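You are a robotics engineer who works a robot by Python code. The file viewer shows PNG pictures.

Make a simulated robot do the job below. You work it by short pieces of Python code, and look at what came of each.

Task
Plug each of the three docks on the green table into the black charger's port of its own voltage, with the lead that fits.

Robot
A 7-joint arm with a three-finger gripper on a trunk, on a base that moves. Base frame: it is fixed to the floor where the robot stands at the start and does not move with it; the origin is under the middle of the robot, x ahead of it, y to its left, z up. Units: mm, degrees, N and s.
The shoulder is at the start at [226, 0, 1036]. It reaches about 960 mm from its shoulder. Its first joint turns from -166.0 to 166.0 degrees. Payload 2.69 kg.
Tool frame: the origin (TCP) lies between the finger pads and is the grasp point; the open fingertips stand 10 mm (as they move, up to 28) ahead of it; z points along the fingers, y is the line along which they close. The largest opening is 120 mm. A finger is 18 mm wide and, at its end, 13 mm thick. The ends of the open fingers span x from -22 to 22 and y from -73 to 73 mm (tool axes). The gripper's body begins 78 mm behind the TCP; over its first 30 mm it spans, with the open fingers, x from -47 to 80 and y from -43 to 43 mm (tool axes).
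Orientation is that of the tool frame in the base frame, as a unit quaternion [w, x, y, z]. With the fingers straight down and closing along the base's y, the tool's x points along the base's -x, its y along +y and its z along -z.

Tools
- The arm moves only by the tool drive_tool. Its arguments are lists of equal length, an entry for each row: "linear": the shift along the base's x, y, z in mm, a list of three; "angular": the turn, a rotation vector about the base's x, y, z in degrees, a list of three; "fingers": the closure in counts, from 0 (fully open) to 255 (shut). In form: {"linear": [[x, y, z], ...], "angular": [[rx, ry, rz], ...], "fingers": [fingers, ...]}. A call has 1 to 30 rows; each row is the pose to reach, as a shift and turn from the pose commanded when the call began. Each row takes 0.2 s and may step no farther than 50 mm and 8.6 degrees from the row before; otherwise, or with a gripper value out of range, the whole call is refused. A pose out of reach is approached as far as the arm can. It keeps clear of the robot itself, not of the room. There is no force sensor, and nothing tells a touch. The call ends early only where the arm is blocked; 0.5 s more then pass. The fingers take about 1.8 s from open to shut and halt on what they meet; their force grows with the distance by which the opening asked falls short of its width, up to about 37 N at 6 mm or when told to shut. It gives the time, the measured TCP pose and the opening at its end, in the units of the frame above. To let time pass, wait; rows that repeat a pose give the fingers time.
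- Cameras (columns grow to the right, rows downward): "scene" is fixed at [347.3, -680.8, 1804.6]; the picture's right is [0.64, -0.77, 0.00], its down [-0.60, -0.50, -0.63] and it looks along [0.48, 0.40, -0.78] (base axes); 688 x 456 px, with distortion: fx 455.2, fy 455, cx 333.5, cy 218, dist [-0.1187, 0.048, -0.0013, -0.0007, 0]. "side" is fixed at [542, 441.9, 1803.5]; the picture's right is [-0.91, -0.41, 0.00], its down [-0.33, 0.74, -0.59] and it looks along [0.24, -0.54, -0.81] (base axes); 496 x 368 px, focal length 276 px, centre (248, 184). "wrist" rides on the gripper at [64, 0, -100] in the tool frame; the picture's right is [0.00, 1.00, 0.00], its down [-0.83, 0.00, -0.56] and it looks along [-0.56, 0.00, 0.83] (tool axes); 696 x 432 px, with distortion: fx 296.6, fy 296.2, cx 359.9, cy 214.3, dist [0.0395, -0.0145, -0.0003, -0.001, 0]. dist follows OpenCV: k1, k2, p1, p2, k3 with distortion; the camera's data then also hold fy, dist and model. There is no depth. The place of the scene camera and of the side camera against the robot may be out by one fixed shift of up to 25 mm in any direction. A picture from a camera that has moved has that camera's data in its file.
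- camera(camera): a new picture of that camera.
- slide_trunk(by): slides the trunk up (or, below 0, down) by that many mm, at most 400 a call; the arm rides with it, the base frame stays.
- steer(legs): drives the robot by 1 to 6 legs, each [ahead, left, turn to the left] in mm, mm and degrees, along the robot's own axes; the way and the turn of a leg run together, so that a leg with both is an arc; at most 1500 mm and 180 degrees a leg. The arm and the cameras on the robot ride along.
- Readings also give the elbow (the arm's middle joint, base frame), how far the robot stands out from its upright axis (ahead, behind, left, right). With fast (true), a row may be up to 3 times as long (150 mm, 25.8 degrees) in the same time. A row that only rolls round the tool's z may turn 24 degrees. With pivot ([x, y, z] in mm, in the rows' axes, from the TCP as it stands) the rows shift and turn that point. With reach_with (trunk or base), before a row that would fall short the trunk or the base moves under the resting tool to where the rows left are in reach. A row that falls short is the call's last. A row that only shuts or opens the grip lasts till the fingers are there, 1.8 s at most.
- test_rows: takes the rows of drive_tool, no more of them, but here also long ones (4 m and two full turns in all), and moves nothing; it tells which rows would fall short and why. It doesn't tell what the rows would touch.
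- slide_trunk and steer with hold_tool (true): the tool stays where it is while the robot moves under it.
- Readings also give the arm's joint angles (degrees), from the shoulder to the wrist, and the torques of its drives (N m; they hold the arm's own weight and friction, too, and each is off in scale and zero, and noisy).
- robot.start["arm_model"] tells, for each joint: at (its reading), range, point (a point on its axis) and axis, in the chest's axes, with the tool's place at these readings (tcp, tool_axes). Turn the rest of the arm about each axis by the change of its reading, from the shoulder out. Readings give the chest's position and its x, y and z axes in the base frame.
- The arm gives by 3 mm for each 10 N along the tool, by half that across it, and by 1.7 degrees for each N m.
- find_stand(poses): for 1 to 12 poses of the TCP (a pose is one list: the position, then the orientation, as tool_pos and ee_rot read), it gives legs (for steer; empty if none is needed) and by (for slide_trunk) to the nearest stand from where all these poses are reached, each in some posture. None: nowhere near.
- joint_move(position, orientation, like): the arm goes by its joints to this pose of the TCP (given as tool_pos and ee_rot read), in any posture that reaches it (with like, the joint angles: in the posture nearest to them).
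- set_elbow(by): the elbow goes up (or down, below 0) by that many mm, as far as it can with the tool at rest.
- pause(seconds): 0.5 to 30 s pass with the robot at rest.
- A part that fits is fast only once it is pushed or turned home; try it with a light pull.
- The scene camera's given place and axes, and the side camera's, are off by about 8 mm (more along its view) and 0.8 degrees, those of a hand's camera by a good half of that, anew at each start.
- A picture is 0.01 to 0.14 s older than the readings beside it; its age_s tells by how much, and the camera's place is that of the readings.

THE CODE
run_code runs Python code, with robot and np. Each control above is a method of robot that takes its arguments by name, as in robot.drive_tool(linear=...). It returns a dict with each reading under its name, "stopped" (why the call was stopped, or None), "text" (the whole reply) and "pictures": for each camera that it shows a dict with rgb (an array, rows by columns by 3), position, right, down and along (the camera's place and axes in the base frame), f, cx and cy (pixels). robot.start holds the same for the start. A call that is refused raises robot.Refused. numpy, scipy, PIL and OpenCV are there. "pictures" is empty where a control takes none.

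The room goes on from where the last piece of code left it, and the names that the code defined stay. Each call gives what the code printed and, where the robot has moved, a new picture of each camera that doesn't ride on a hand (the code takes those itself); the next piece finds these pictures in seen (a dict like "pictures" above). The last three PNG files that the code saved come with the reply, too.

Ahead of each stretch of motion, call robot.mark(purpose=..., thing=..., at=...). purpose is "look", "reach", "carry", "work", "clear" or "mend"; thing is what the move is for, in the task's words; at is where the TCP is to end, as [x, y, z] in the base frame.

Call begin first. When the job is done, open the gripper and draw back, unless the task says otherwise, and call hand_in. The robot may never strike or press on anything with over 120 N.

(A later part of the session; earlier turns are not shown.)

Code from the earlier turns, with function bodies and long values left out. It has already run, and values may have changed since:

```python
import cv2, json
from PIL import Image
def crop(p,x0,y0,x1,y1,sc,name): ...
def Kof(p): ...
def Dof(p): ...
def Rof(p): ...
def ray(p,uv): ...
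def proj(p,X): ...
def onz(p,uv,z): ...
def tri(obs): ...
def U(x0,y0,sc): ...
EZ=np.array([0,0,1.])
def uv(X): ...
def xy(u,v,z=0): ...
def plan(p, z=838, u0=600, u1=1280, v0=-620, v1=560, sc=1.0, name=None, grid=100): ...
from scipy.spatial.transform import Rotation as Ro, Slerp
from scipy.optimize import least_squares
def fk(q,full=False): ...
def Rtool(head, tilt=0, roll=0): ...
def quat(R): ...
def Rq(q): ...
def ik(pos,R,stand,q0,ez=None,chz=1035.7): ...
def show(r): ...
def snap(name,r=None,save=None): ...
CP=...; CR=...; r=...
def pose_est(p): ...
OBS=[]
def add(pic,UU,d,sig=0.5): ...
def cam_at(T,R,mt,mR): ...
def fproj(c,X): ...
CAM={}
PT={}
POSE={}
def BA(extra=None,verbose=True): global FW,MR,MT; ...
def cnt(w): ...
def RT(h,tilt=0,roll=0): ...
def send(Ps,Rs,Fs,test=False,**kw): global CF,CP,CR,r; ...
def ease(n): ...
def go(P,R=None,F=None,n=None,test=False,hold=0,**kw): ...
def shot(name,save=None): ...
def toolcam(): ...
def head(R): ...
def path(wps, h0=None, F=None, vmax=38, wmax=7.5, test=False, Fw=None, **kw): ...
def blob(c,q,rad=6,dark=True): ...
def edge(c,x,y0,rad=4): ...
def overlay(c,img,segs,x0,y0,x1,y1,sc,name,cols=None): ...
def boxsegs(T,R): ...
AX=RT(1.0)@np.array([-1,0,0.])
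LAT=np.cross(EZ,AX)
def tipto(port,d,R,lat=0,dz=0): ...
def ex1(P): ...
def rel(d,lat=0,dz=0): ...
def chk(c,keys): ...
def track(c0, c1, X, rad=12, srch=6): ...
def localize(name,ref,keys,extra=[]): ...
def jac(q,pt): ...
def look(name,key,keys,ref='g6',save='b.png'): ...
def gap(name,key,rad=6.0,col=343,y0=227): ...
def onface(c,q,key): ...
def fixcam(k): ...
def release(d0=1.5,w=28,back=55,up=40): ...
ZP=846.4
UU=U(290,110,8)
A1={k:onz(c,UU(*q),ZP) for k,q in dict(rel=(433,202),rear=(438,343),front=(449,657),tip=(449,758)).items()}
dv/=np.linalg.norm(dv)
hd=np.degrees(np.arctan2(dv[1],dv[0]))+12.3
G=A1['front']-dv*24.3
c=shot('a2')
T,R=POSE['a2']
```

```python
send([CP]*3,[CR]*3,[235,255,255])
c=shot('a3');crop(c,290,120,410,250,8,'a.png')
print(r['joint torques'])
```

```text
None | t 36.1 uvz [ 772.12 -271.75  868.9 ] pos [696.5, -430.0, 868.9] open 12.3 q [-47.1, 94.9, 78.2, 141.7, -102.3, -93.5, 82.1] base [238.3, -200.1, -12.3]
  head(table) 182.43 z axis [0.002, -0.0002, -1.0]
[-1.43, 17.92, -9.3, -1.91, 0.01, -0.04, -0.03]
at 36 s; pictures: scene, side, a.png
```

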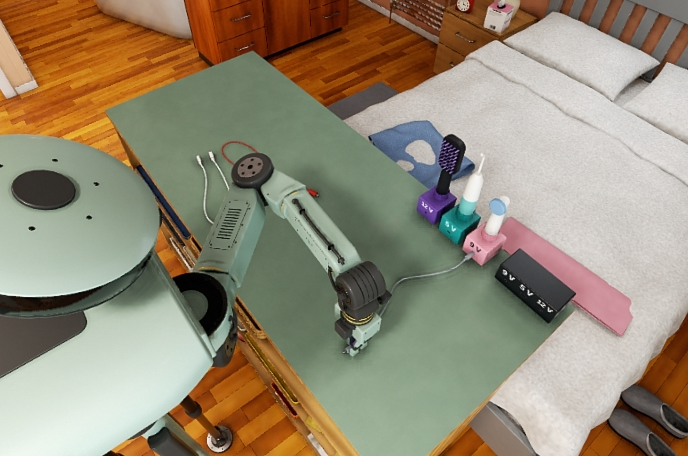

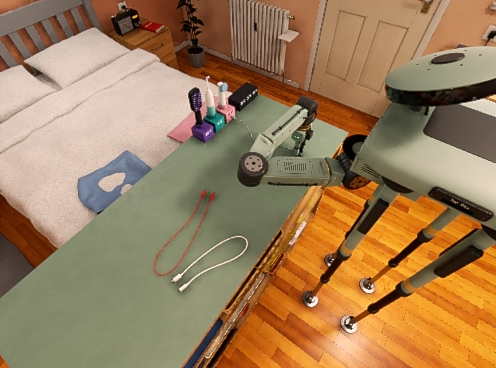

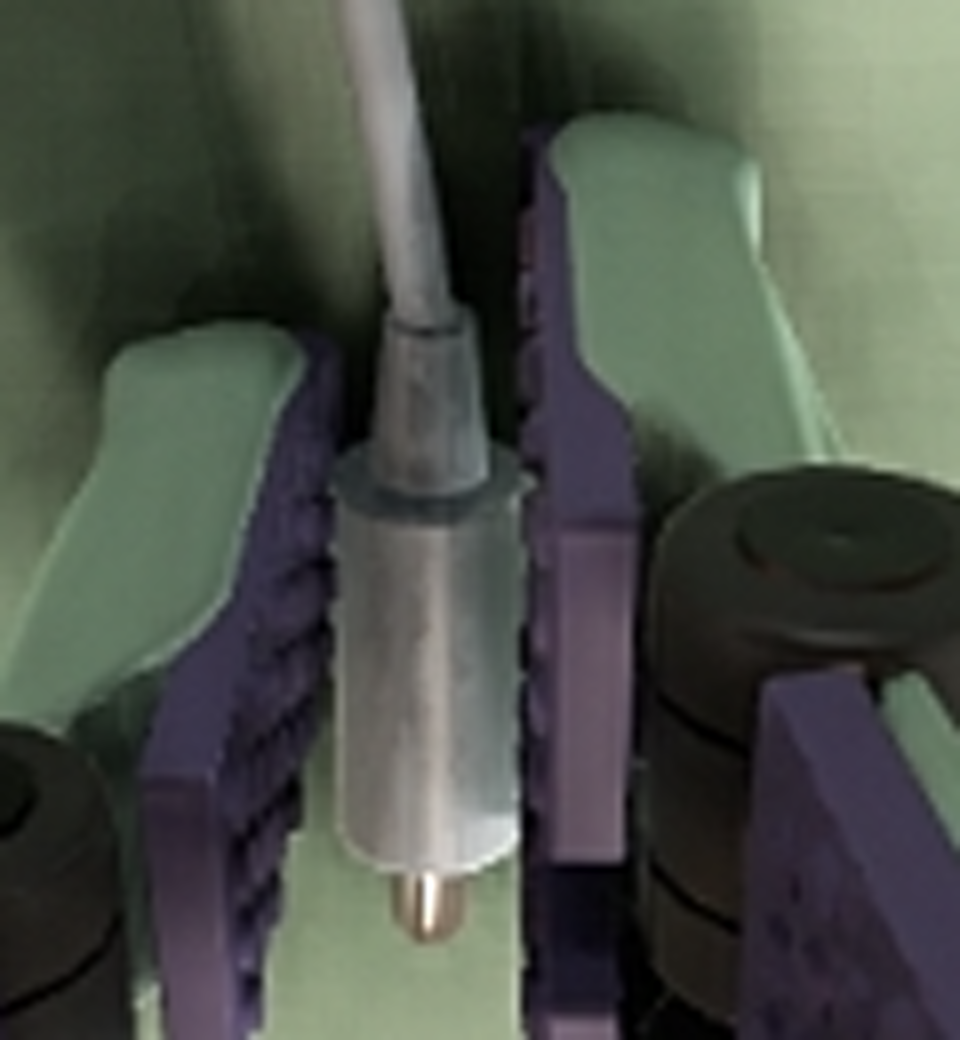

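```python
UU=U(290,120,8);ct=toolcam()
T,R=POSE['a3'];zt=(R.T@(A1['tip']-T))[2];print(zt)
for n,q in [('rel',(430,321)),('rear',(432,486)),('front',(428,833)),('tip',(428,943))]: print(n,onz(ct,UU(*q),zt))
tip=onz(ct,UU(428,943),zt)
Rin=RT(2.2,0)
E=uv(tipto(PT['c9'],-5,Rin));E1=uv(tipto(PT['c9'],-40,Rin))
wp=[(790,-285,897,190),(850,-358,915,240),(930,-408,915,290),(1020,-390,900,340),(*E1,362.2),(*E,362.2)]
path(wp,test=True)
robot.mark(purpose='carry',thing="grey lead, barrel plug, to the charger's 9 V port",at=xy(*E).tolist())
path(wp)
c=shot('a4','a.png');crop(c,310,190,380,270,12,'b.png')
```

```text
22.710952981659528
rel [12.15  0.28 22.71]
rear [ 1.53  0.25 22.71]
front [-24.15  -0.34  22.71]
tip [-33.39  -0.47  22.71]
rows 28
every row is in reach
rows 28
None | t 42.3 uvz [1124.3  -375.51  884.7 ] pos [1018.5, -606.4, 884.7] open 12.3 q [-8.6, 103.4, 99.1, 57.5, -106.0, -89.4, -49.8] base [238.3, -200.1, -12.3]
  head(table) 2.09 z axis [0.0018, -0.0022, -1.0]
at 42 s; pictures: scene, side, a.png, b.png
```

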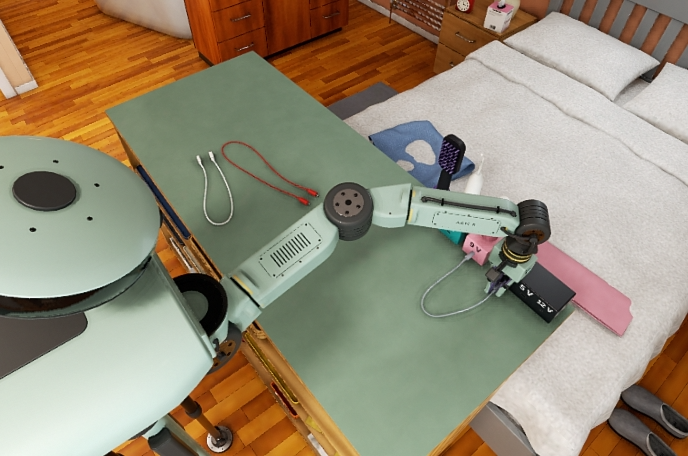

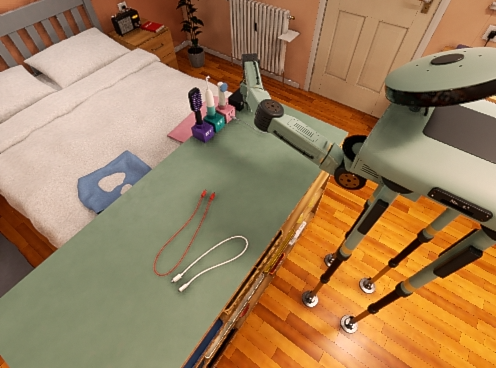

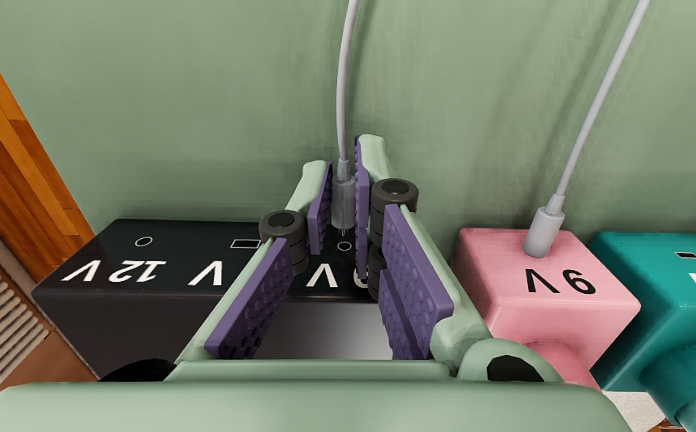

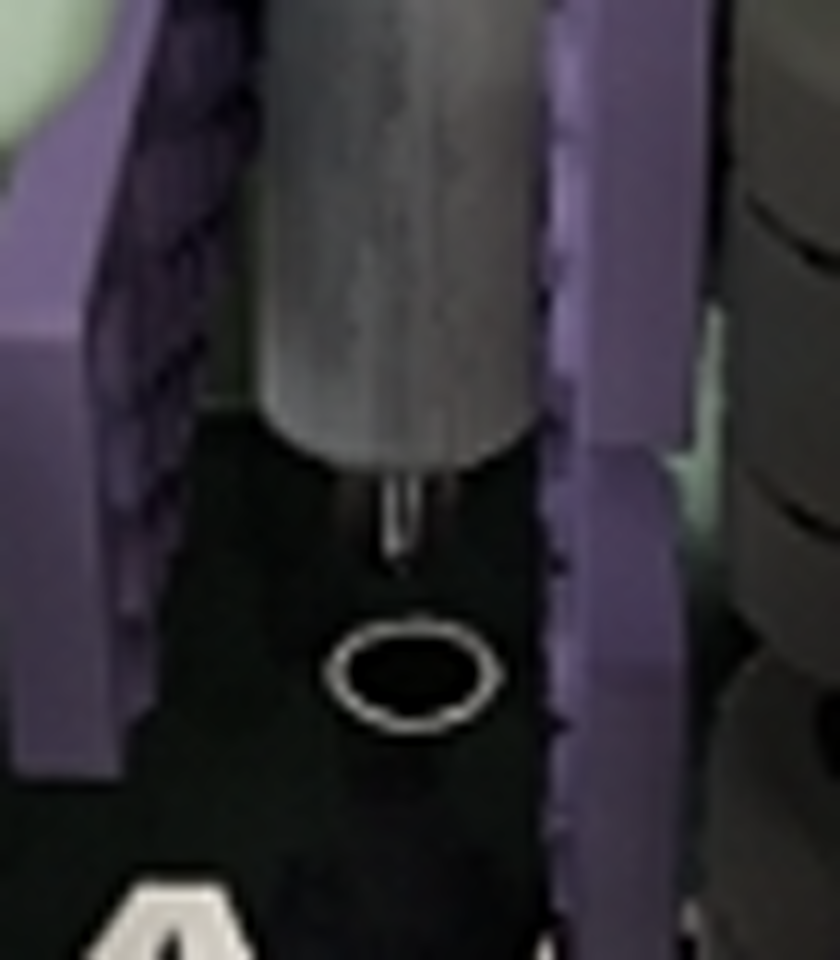

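```python
LM={'d12':('g6',7),'d5':('g6',7),'c9':('g6',5.2),'c5':('g6',9),'c12':('g5',7)}
def localize(name,keys,extra=[],thr=0.3):
    c=CAM[name];T,R=POSE[name];ob=[]
    for k in keys:
        q,e=track(CAM[LM[k][0]],c,PT[k],LM[k][1])
        if e<thr: ob.append((k,PT[k],q))
        else: print('skip',k,round(float(e),2))
    ob=ob+extra
    def res(x):
        cc=cam_at(T+x[:3],Ro.from_rotvec(np.radians(x[3:])).as_matrix()@R,MT,MR)
        return np.r_[np.concatenate([(fproj(cc,X)-q)/0.15 for k,X,q in ob]),x[:3]/1.5,x[3:]/0.12]
    o=least_squares(res,np.zeros(6));T=T+o.x[:3];R=Ro.from_rotvec(np.radians(o.x[3:])).as_matrix()@R
    cc=cam_at(T,R,MT,MR);cc['rgb']=c['rgb'];CAM[name]=cc;POSE[name]=(T,R)
    print('loc',name,uv(T),'head %.2f'%head(R),'res',{k[0]:np.round(x*.15,2).tolist() for k,x in zip(ob,o.fun[:-6].reshape(-1,2))})
    return T,R
localize('g15',['d12','c9','c5','c12'])
c=CAM['g15']
for k,q,key,rad in [('t9a',(330,272),'d9',8),('t9b',(361,272),'d9',8),('tc12',(33,266),'c12',9),('tc5v',(86,268),'c5',9),('tc5',(120,268),'c5',8),('tc9v',(170,270),'c9',8),('t12v',(573,277),'d12',8),('t12',(603,279),'d12',8)]:
    PT[k]=onface(c,q,key);LM[k]=('g15',rad);print(k,uv(PT[k]))
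T,R=localize('a4',['c9','c12','t9a','t9b','tc12','tc5v'])
print('port-tip',np.array([AX,LAT,EZ])@(PT['c9']-T-R@tip),'pose-cmd',uv(T-CP),r['joint torques'])
print('tip px',(fproj(toolcam(),tip)-[310,190]+.5)*12-.5,'port px',(fproj(CAM['a4'],PT['c9'])-[310,190]+.5)*12-.5)
```

```text
loc g15 [1079.67 -270.84  927.01] head 2.15 res {'d12': [-0.01, 0.01], 'c9': [0.13, -0.01], 'c5': [-0.2, 0.06], 'c12': [0.07, -0.05]}
t9a [1160.33 -278.72  885.99]
t9b [1159.96 -257.4   885.3 ]
tc12 [1164.55 -473.1   885.06]
tc5v [1163.83 -438.96  885.98]
tc5 [1163.46 -417.85  885.4 ]
tc9v [1162.72 -385.15  886.55]
t12v [1157.17 -109.87  884.55]
t12 [1156.82  -89.77  885.59]
loc a4 [1123.43 -375.71  885.45] head 2.15 res {'c9': [-0.5, -0.13], 'c12': [-0.23, 0.0], 't9a': [0.26, 0.08], 't9b': [-0.08, 0.01], 'tc12': [0.17, -0.02], 'tc5v': [0.29, 0.04]}
port-tip [5.7  0.31 0.14] pose-cmd [-0.72 -0.28 -0.17] [-1.1, 34.26, -9.83, -2.41, 0.02, -0.05, 0.02]
tip px [402.25 574.75] port px [407.89 673.47]
at 42 s; pictures: none, as the robot has not moved
```

```python
def addtracks(name,keys,sig=0.2):
    for k in keys:
        if LM[k][0]==name: OBS.append((name,k,fproj(CAM[name],PT[k]),sig));continue
        q,e=track(CAM[LM[k][0]],CAM[name],PT[k],LM[k][1])
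        if e<0.3: OBS.append((name,k,q,sig))
        else: print('skip',name,k,e)
addtracks('g15',['d12','c9','c5','c12','t9a','t9b','tc12','tc5v','tc5','tc9v','t12v','t12'])
addtracks('a4',['c9','c12','t9a','t9b','tc12','tc5v'])
addtracks('g6',['tc5','tc9v','t12v'])
addtracks('g5',['t12v','t12'])
def ex2(P):
    e=list(ex1(P))
    for k,key in [('t9a','d9'),('t9b','d9'),('tc12','c12'),('tc5v','c5'),('tc5','c5'),('tc9v','c9'),('t12v','d12'),('t12','d12')]: e.append(AX@(P[k]-P[key])/0.3)
    return e
BA(ex2,verbose=False)
for k in ['d12','d5','d9','c9','c5','c12','Brear']: print(k,uv(PT[k]))
T,R=POSE['a4'];tip=onz(toolcam(),U(290,120,8)(428,943),zt+(ZP-PT['Brear'][2]));print(tip)
print('port-tip',np.array([AX,LAT,EZ])@(PT['c9']-T-R@tip),'pose-cmd',uv(T-CP))
print([(o[1],np.round(fproj(CAM[o[0]],PT[o[1]])-o[2],2).tolist()) for o in OBS if o[0]=='a4'])
```

```text
mount [  67.35    6.56 -105.17] [-0.02 -0.51  0.49  0.62  0.2 ] sd [0.49 0.38 1.21 0.1  0.1  0.09 0.42 0.99] cost 22.10482110850525
d12 [1157.03  -99.22  862.59]
d5 [1158.8  -183.84  862.6 ]
d9 [1160.52 -268.71  862.61]
c9 [1162.44 -374.3   863.  ]
c5 [1163.61 -428.07  862.95]
c12 [1164.71 -481.88  862.89]
Brear [ 754.4  -303.79  846.47]
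[-33.35  -0.45  22.64]
port-tip [5.36 0.56 0.6 ] pose-cmd [-0.45 -0.26 -0.65]
[('c9', [-0.07, -0.06]), ('c12', [-0.07, 0.02]), ('t9a', [0.02, 0.01]), ('t9b', [0.0, -0.0]), ('tc12', [0.05, -0.01]), ('tc5v', [0.07, 0.0])]
at 42 s; pictures: none, as the robot has not moved
```

```python
robot.mark(purpose='work',thing="grey lead, barrel plug into the charger's 9 V port",at=rel(15,0.6,0.4).tolist())
send([rel(2,0.5,0.35),rel(4.5,0.65,0.4),rel(7,0.65,0.4),rel(9.5,0.65,0.4)],[CR]*4,[255]*4)
def force(r):
    J=jac(r['joint angles'],tip);t=np.array(r['joint torques'])
    return np.linalg.solve(J[4:6,:2],t[4:6])
def look(name,key,keys,save='b.png',box=(310,190,380,270,12)):
    c=shot(name);T,R=localize(name,keys)
    print('port-tip',np.array([AX,LAT,EZ])@(PT[key]-T-R@tip),'pose-cmd',uv(T-CP),'F',force(r),'tq',r['joint torques'])
    crop(c,*box,save);return c
KA=['c12','t9a','t9b','tc12','tc5v']
c=look('a5','c9',KA)
```

```text
None | t 43.3 uvz [1134.4  -375.35  885.8 ] pos [1028.4, -608.4, 885.8] open 12.3 q [-6.7, 103.9, 101.1, 53.3, -107.8, -89.7, -47.3] base [238.2, -200.1, -12.3]
  head(table) 2.20 z axis [0.0, 0.0, -1.0]
loc a5 [1132.3  -374.54  885.91] head 2.08 res {'c12': [-0.14, 0.07], 't9a': [-0.01, 0.04], 't9b': [0.0, -0.01], 'tc12': [0.05, 0.0], 'tc5v': [0.08, -0.09]}
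port-tip [-3.18 -0.41 -0.24] pose-cmd [-1.34  0.08 -0.1 ] F [ 1.97 -0.77] tq [-0.45, 34.21, -9.11, -2.15, 0.22, 0.5, -0.05]
at 43 s; pictures: scene, side, b.png
```

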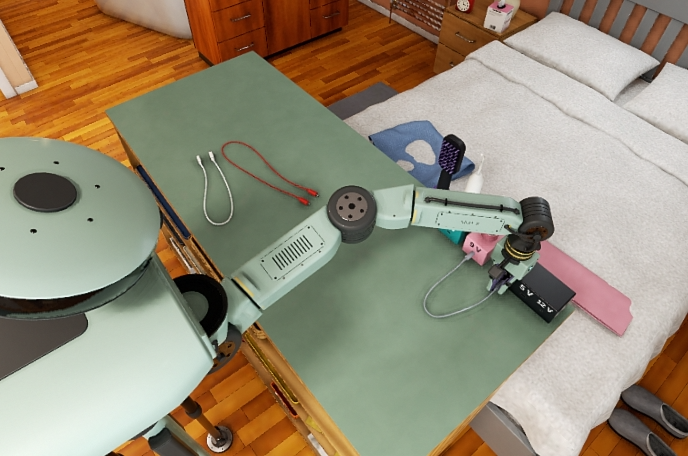

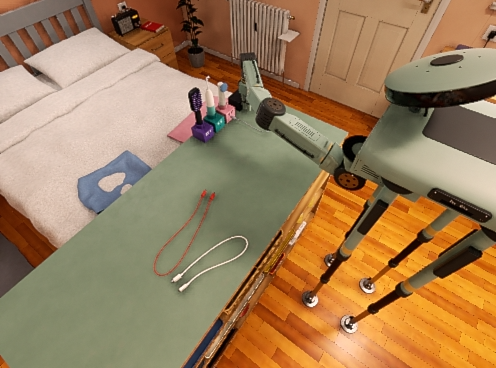

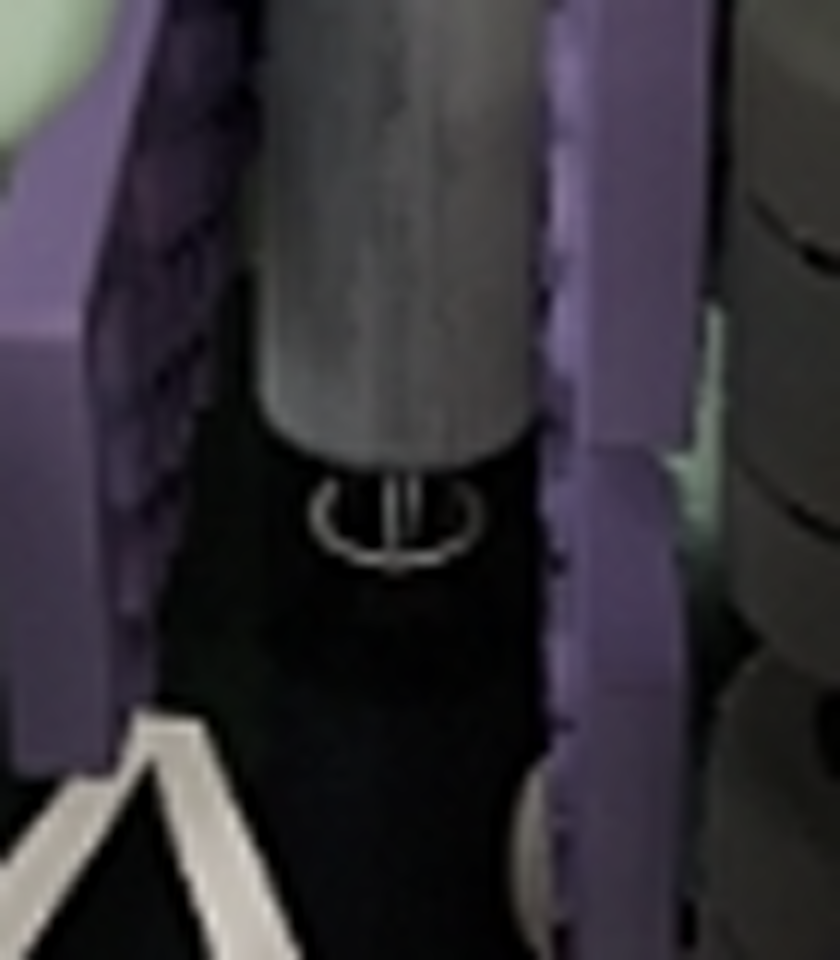

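```python
send([rel(3),rel(6),rel(8.5),rel(10.8)],[CR]*4,[255]*4)
c=look('a6','c9',KA);gap('a6','c9',y0=229)
```

```text
None | t 44.5 uvz [1140.24 -374.9   886.2 ] pos [1034.2, -609.2, 886.2] open 12.3 q [-4.7, 103.0, 101.2, 48.7, -107.5, -91.0, -45.0] base [238.2, -200.1, -12.3]
  head(table) 2.20 z axis [-0.0116, 0.005, -0.9999]
loc a6 [1139.73 -374.55  886.01] head 2.09 res {'c12': [-0.13, 0.04], 't9a': [-0.1, -0.03], 't9b': [0.07, 0.06], 'tc12': [-0.01, 0.07], 'tc5v': [0.15, -0.14]}
port-tip [-10.46  -0.32  -0.1 ] pose-cmd [-4.71 -0.12 -0.01] F [14.7   0.11] tq [-2.32, 36.76, -8.6, -4.77, 2.6, 2.77, 0.1]
a6 edge [343.  228.5] tool x -22.832131765029942 gap 0.017967369398664636
at 44 s; pictures: scene, side, b.png
```

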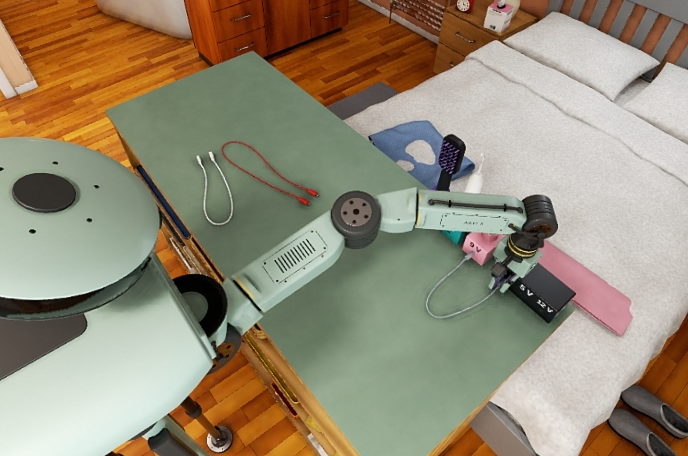

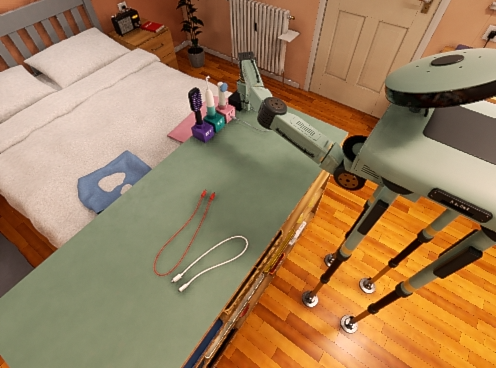

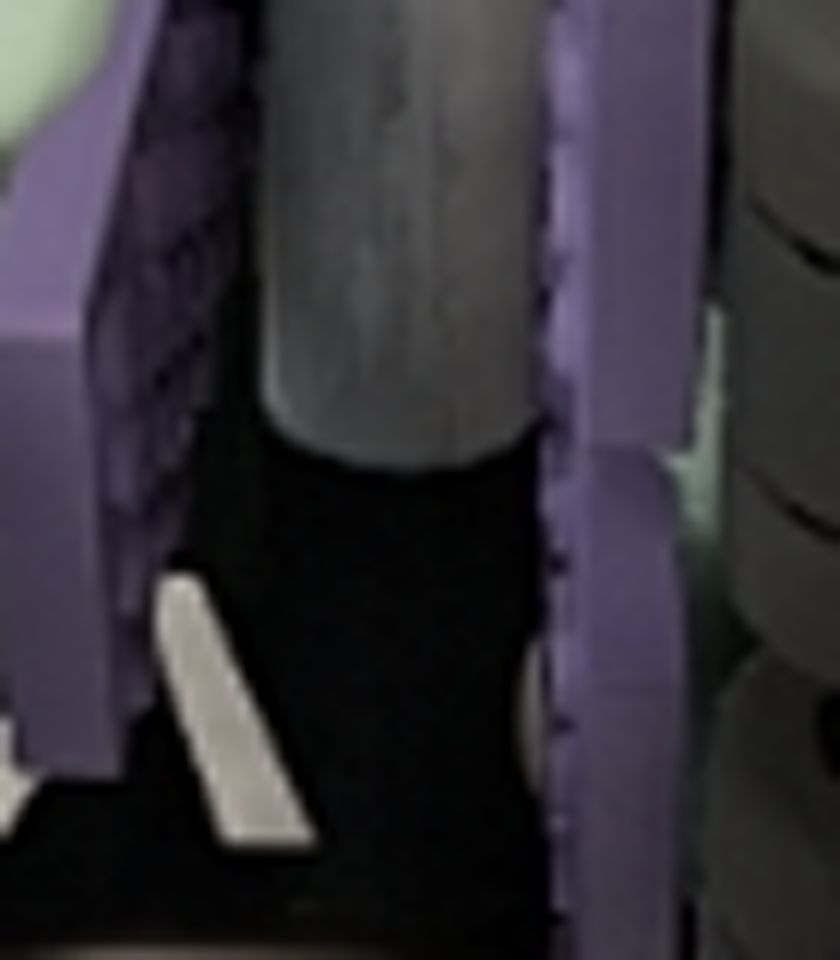

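```python
robot.mark(purpose='work',thing="grey lead, light pull at the charger's 9 V port",at=rel(-7).tolist())
send([rel(-3.5),rel(-6),rel(-7)],[CR]*3,[255]*3)
c=look('a7','c9',KA);gap('a7','c9',y0=229)
crop(c,505,180,605,300,8,'a.png')
```

```text
None | t 45.1 uvz [1139.9  -374.77  885.8 ] pos [1033.9, -609.0, 885.8] open 12.3 q [-5.9, 103.4, 100.8, 51.3, -107.1, -89.9, -46.2] base [238.5, -200.3, -12.3]
  head(table) 2.09 z axis [0.0038, -0.0023, -1.0]
loc a7 [1139.47 -374.65  885.75] head 2.09 res {'c12': [-0.07, -0.03], 't9a': [-0.02, 0.03], 't9b': [0.01, -0.03], 'tc12': [0.06, -0.03], 'tc5v': [0.01, 0.06]}
port-tip [-10.44  -0.18  -0.2 ] pose-cmd [ 2.04 -0.1  -0.27] F [-2.8   0.07] tq [-1.15, 34.28, -8.6, -1.58, -0.49, -0.53, -0.07]
a7 edge [343.   228.59] tool x -22.886041437147156 gap 0.042263542079562
at 45 s; pictures: scene, side, b.png, a.png
```

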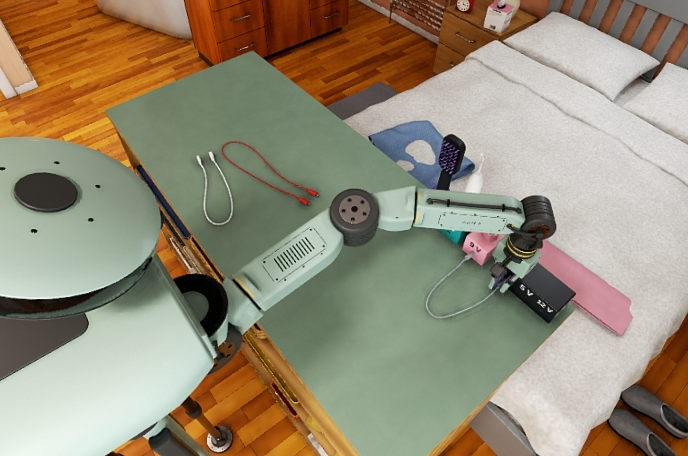

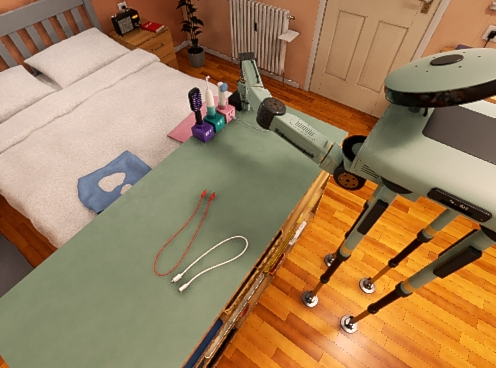

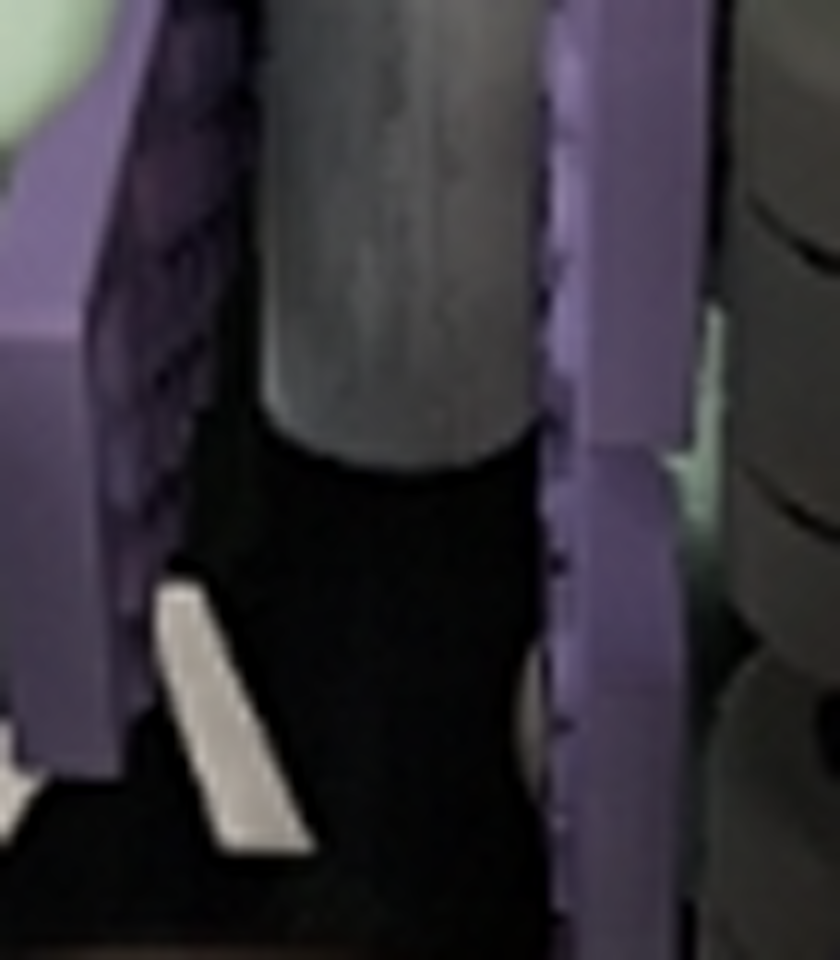

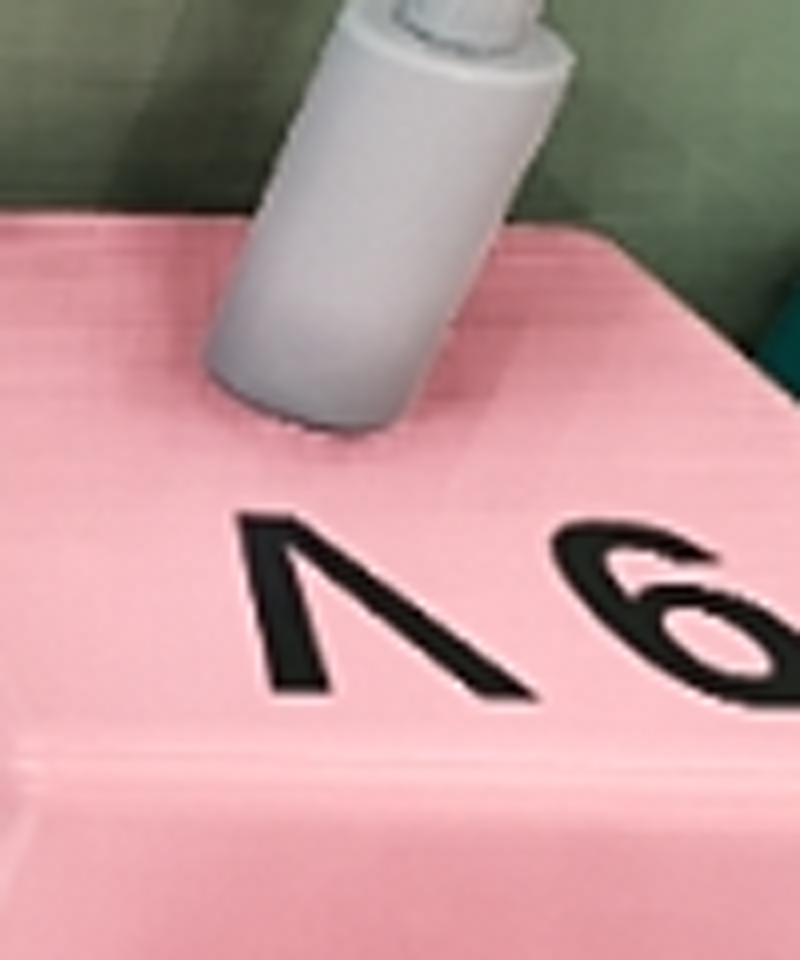

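```python
robot.mark(purpose='clear',thing="grey lead at the charger",at=rel(-55,0,40).tolist())
release(d0=1.6)
c=shot('a8');localize('a8',['c12','c5','t9a','t9b','tc12','tc5v']);c=CAM['a8']
def circ(C,rad): return [C+rad*(np.cos(a)*LAT+np.sin(a)*EZ) for a in np.linspace(0,2*np.pi,40)]
def ov(c,key,name,rad=6.1,L=24.3,sc=16):
    q=fproj(c,PT[key]-AX*12).astype(int)
    overlay(c,c['rgb'],[circ(PT[key],rad),circ(PT[key]-AX*L,rad)],q[0]-28,q[1]-30,q[0]+28,q[1]+26,sc,name)
ov(c,'c9','a.png');ov(c,'d9','b.png');ov(CAM['a7'],'d9','c.png')
```

```text
None | t 45.8 uvz [1139.81 -374.79  885.7 ] pos [1033.8, -609.0, 885.7] open 27.9 q [-5.4, 103.3, 100.9, 50.3, -107.0, -90.5, -45.8] base [238.2, -200.1, -12.3]
  head(table) 2.09 z axis [0.0004, 0.004, -1.0]
None | t 46.9 uvz [1082.34 -375.04  926.2 ] pos [977.6, -597.0, 926.2] open 28.0 q [-13.6, 108.2, 96.5, 69.0, -109.0, -90.7, -56.6] base [238.3, -200.1, -12.3]
  head(table) 2.09 z axis [0.0043, 0.0036, -1.0]
skip c5 1.75
skip tc5v 2.17
loc a8 [1083.32 -375.04  925.6 ] head 2.09 res {'c12': [-0.07, -0.04], 't9a': [-0.02, 0.05], 't9b': [0.0, -0.03], 'tc12': [0.08, 0.03]}
at 47 s; pictures: scene, side, a.png, b.png, c.png
```

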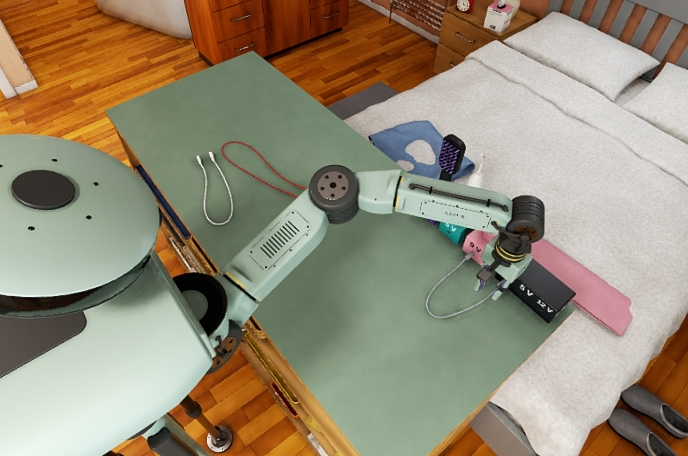

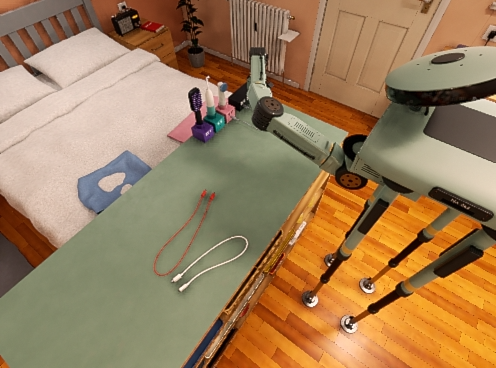

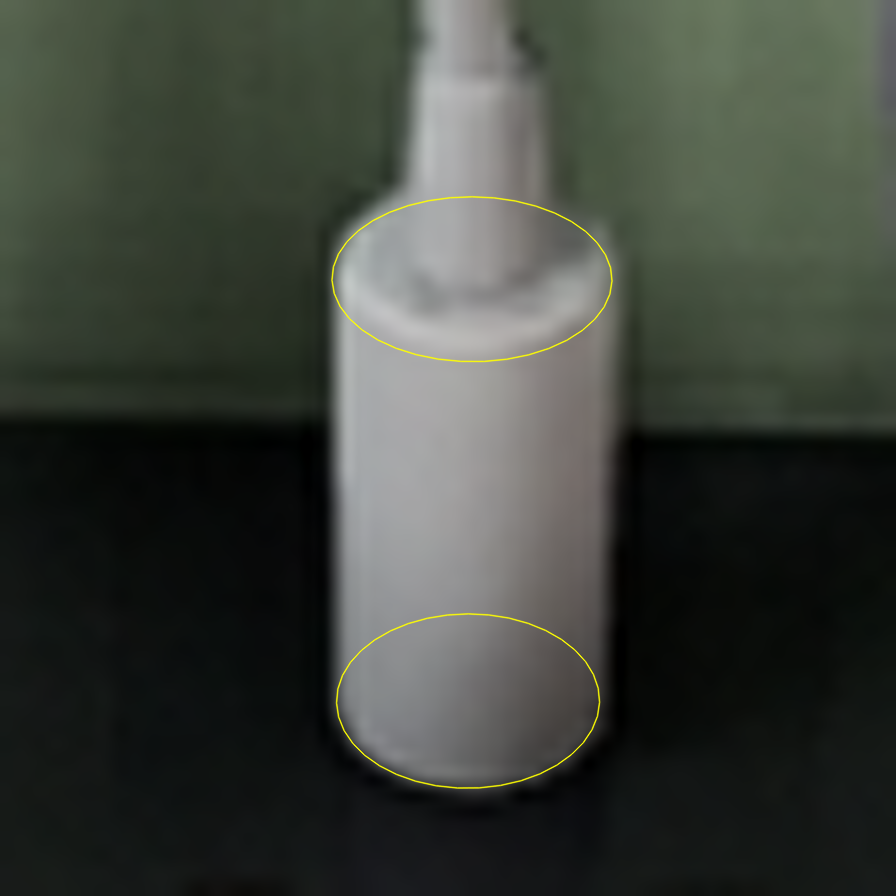

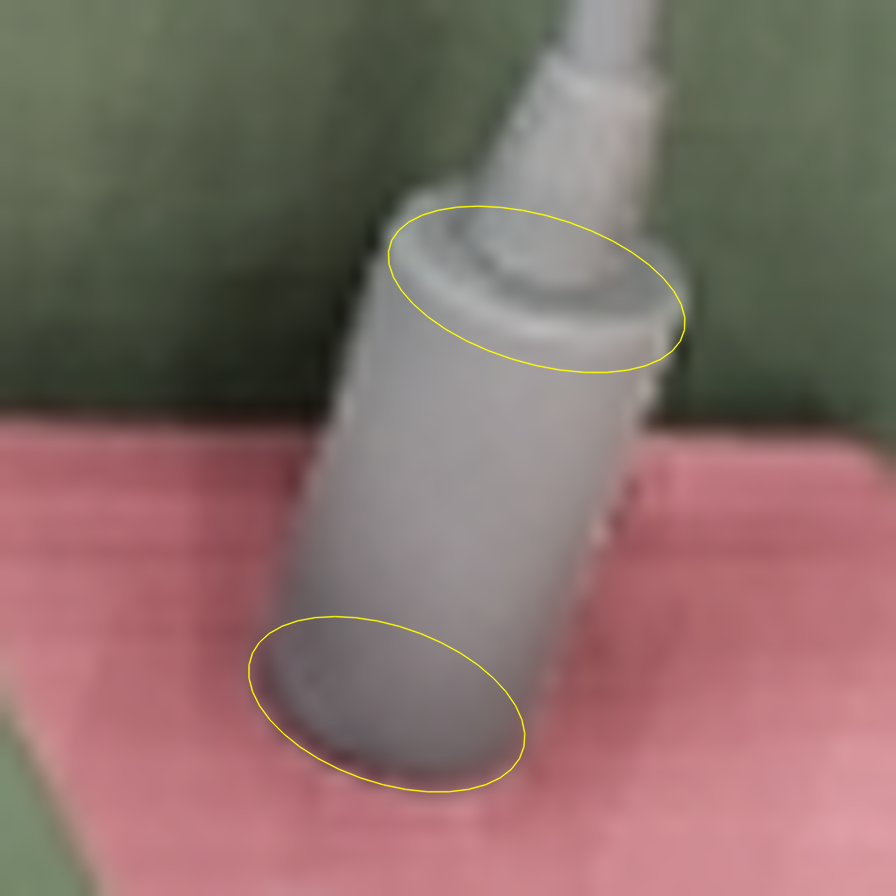

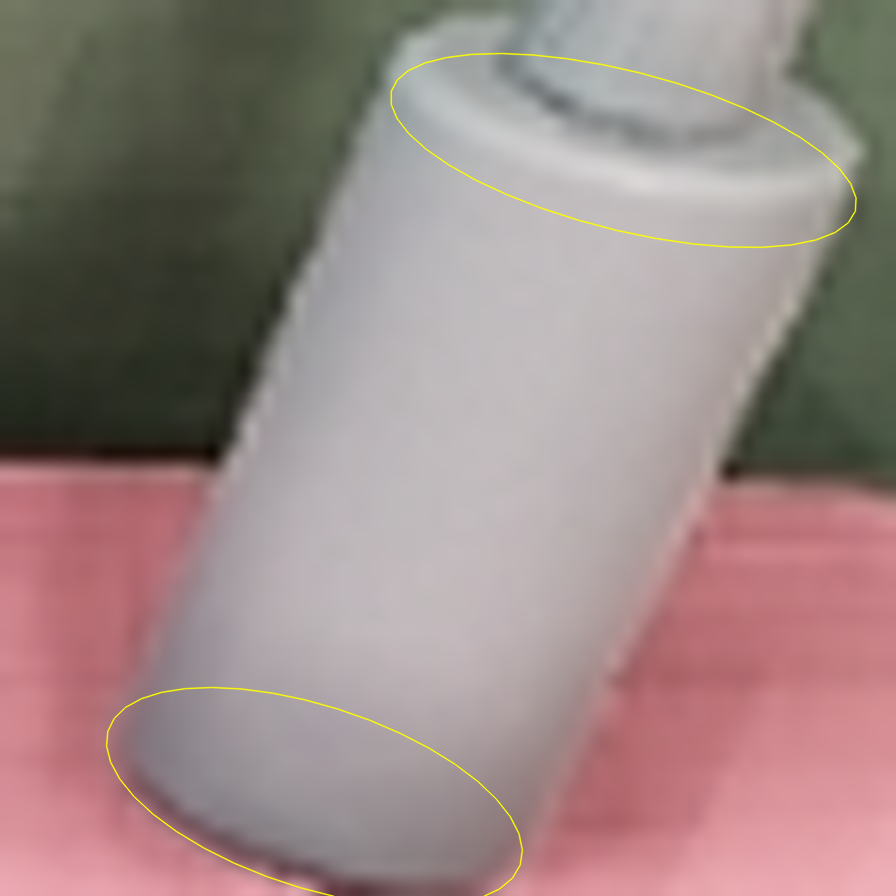

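```python
a_=plan(fixcam('SC'),z=845,u0=730,u1=850,v0=410,v1=530,sc=5,grid=20)
b_=plan(fixcam('SD'),z=845,u0=730,u1=850,v0=410,v1=530,sc=5,grid=20)
c_=plan(CAM['w0'],z=845,u0=730,u1=850,v0=410,v1=530,sc=5,grid=20)
Image.fromarray(np.hstack([a_,b_,c_])).save('a.png')
plan(fixcam('SC'),z=843,u0=620,u1=1260,v0=-560,v1=560,sc=1,name='b.png');
```

```text
at 47 s; pictures: a.png, b.png
```

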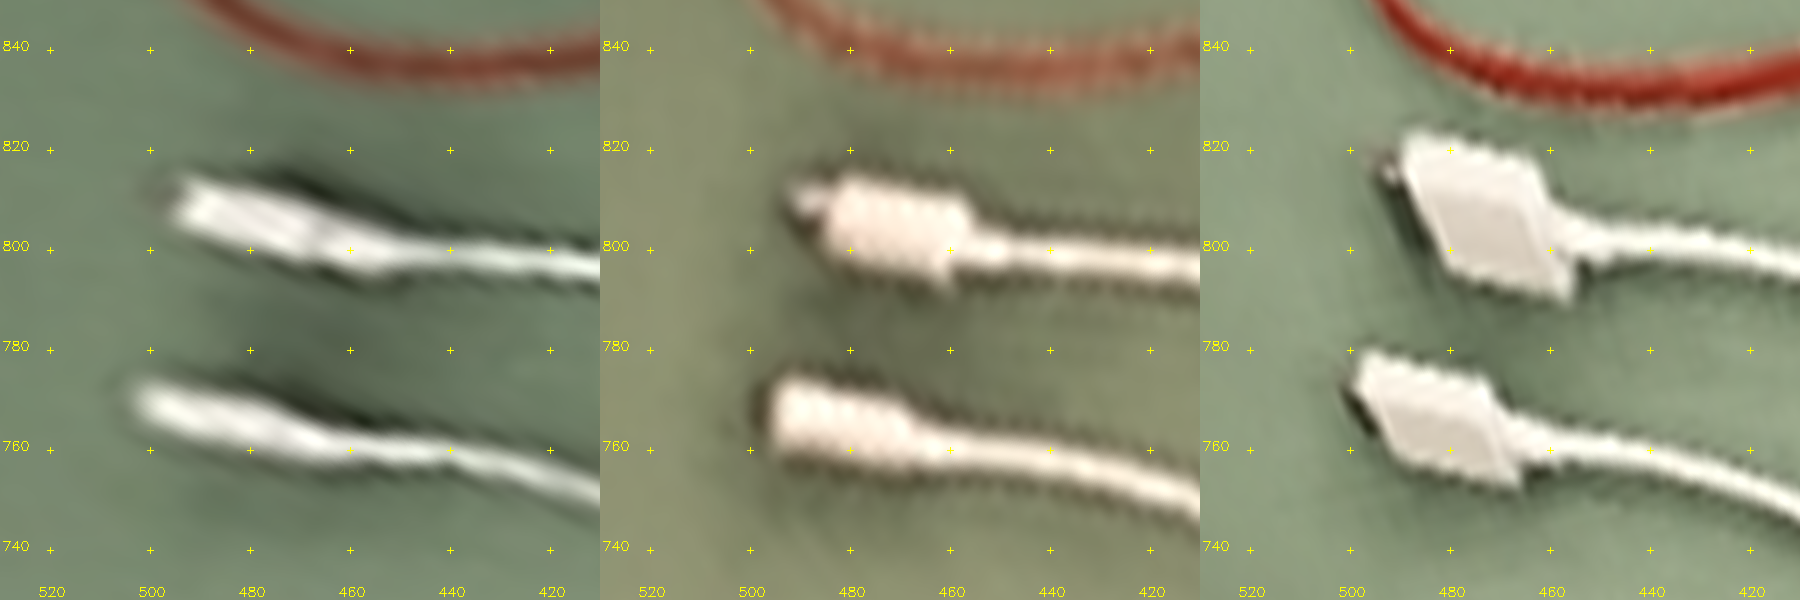

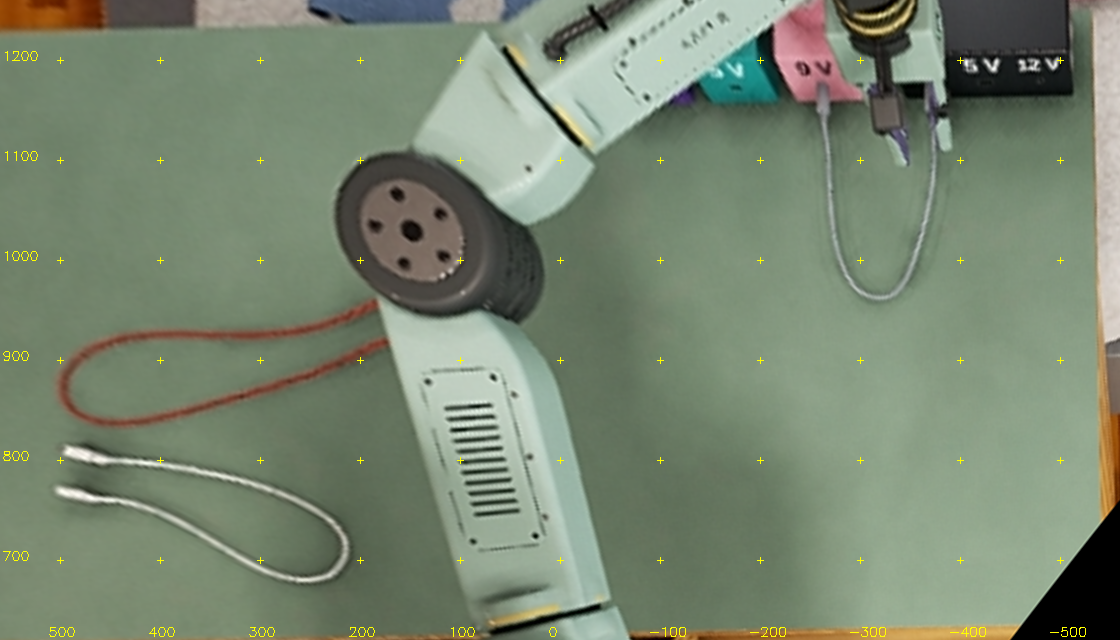

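```python
wp=[(1040,-330,940,6),(930,100,945,45),(815,410,930,74),(800,459,912,78)]
path(wp,test=True)
robot.mark(purpose='reach',thing='white lead, wide plug',at=xy(800,460,870).tolist())
path(wp,F=cnt(32),vmax=45)
c=shot('u1','a.png');crop(c,290,100,460,240,6,'b.png')
```

```text
rows 26
every row is in reach
rows 22
None | t 51.8 uvz [799.24 457.26 913.1 ] pos [878.3, 276.5, 913.1] open 31.3 q [-87.9, 100.1, 89.6, 47.3, -97.3, -97.5, -37.8] base [238.3, -200.1, -12.3]
  head(table) 77.96 z axis [-0.0056, -0.006, -1.0]
at 52 s; pictures: scene, side, a.png, b.png
```

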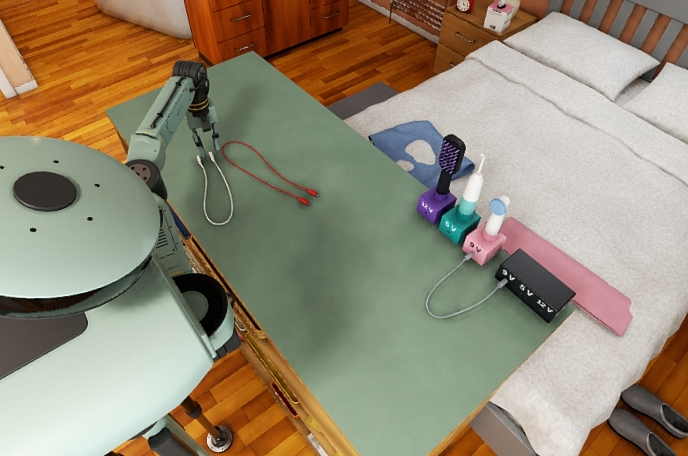

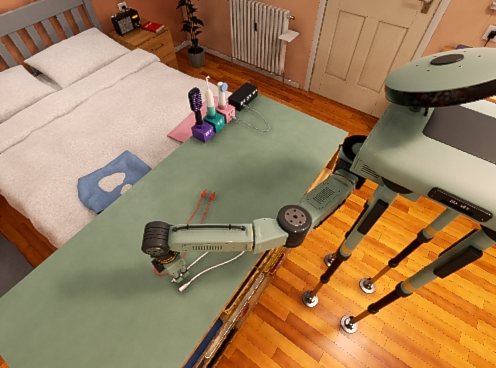

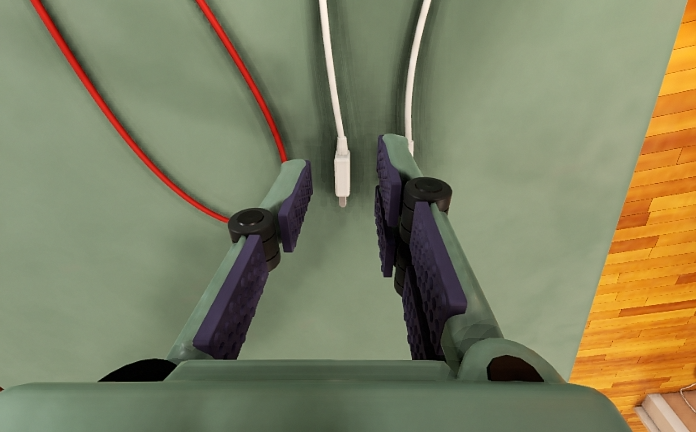

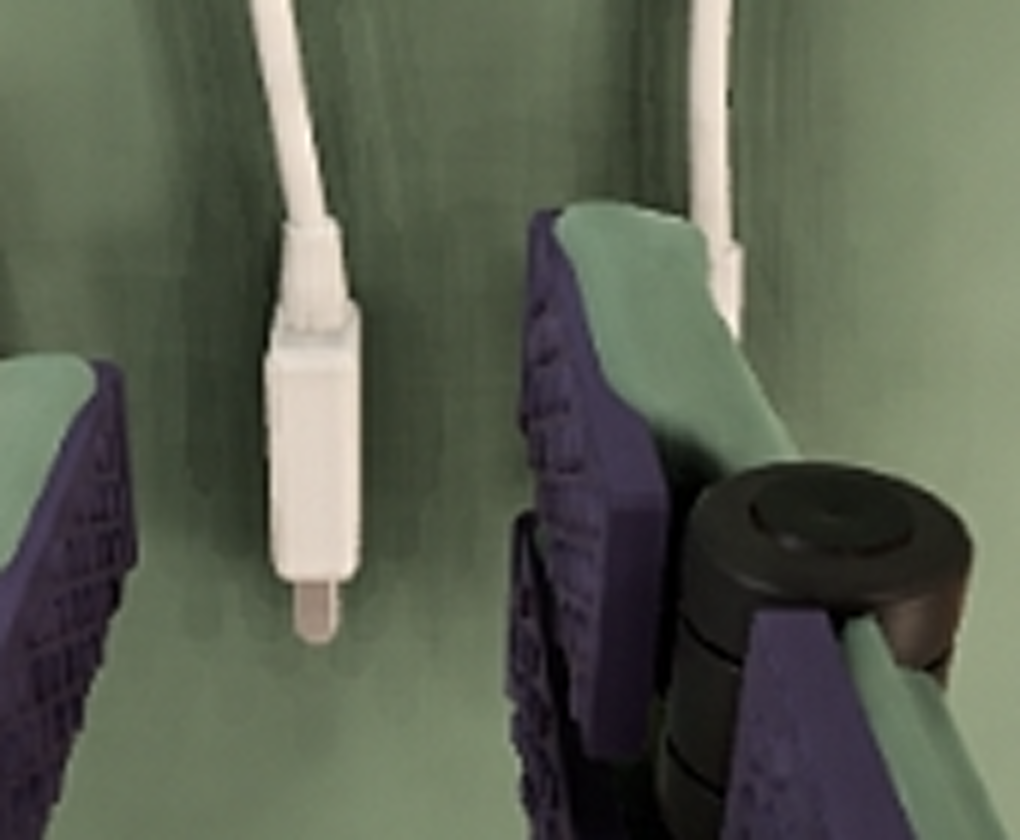

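```python
c=CAM['u1'];T,R=POSE['u1'];ZT=840.4
crop(c,315,125,370,215,12,'a.png')
UU=U(290,100,6)
def tl(q,z): return R.T@(onz(c,q,z)-T)
for n,q,z in [('top rear L',(267,358),16),('top rear R',(361,358),16),('top front L',(272,578),16),('top front R',(358,578),16),('bot rear R',(357,303),1),('bot rear L',(278,303),1),('rel',(310,222),8),('shell L',(293,620),14),('shell R',(338,620),14),('tip',(315,643),12),('n rel',(725,245),6)]:
    print(n,tl(UU(*q),ZT+z),uv(onz(c,UU(*q),ZT+z)))
for q in [(251,85),(270,122),(279,145),(284,160)]: print('red',tl(q,ZT+2))
for q in [(409,100),(408,135)]: print('white2',tl(q,ZT+2))
def face(c,key,w=12,h=9,sc=30):
    g=np.arange(w,-w,-1/sc);hh=np.arange(h,-h,-1/sc);A_,B_=np.meshgrid(g,hh)
    q=proj(c,(PT[key]+A_[...,None]*LAT+B_[...,None]*EZ).reshape(-1,3)).reshape(A_.shape+(2,)).astype(np.float32)
    im=cv2.remap(c['rgb'],q[...,0],q[...,1],cv2.INTER_CUBIC);return (255*(im/255.)**0.55).astype(np.uint8)
Image.fromarray(np.vstack([np.hstack([face(CAM['g5'],'c5'),face(CAM['g6'],'c5')]),np.hstack([face(CAM['g6'],'d5'),face(CAM['g9'],'d5')])])).save('b.png')
crop(CAM['w0'],392,300,440,340,22,'c.png')
```

```text
top rear L [-2.05 -6.7  56.01] [806.54 458.49 856.4 ]
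top rear R [-1.89  2.38 56.03] [797.62 460.23 856.4 ]
top front L [-26.57  -6.94  55.9 ] [811.89 482.42 856.4 ]
top front R [-26.43   2.04  55.92] [803.08 484.16 856.4 ]
bot rear R [-2.24  1.59 71.02] [798.42 460.35 841.4 ]
bot rear L [-2.39 -6.6  71.  ] [806.46 458.78 841.4 ]
rel [ 8.66 -2.75 64.06] [800.41 448.81 848.4 ]
shell L [-32.9   -5.    57.87] [811.31 489.   854.4 ]
shell R [-32.82  -0.17  57.88] [806.57 489.94 854.4 ]
tip [-37.04  -2.8   59.86] [810.01 493.51 852.4 ]
n rel [ 6.3  38.18 66.14] [760.87 459.66 846.4 ]
red [ 34.14 -51.6   70.07]
red [ 14.4  -44.44  69.99]
red [  0.58 -41.12  69.94]
red [ -9.17 -39.32  69.9 ]
white2 [28.14 35.43 70.23]
white2 [ 8.19 37.08 70.15]
at 52 s; pictures: a.png, b.png, c.png
```

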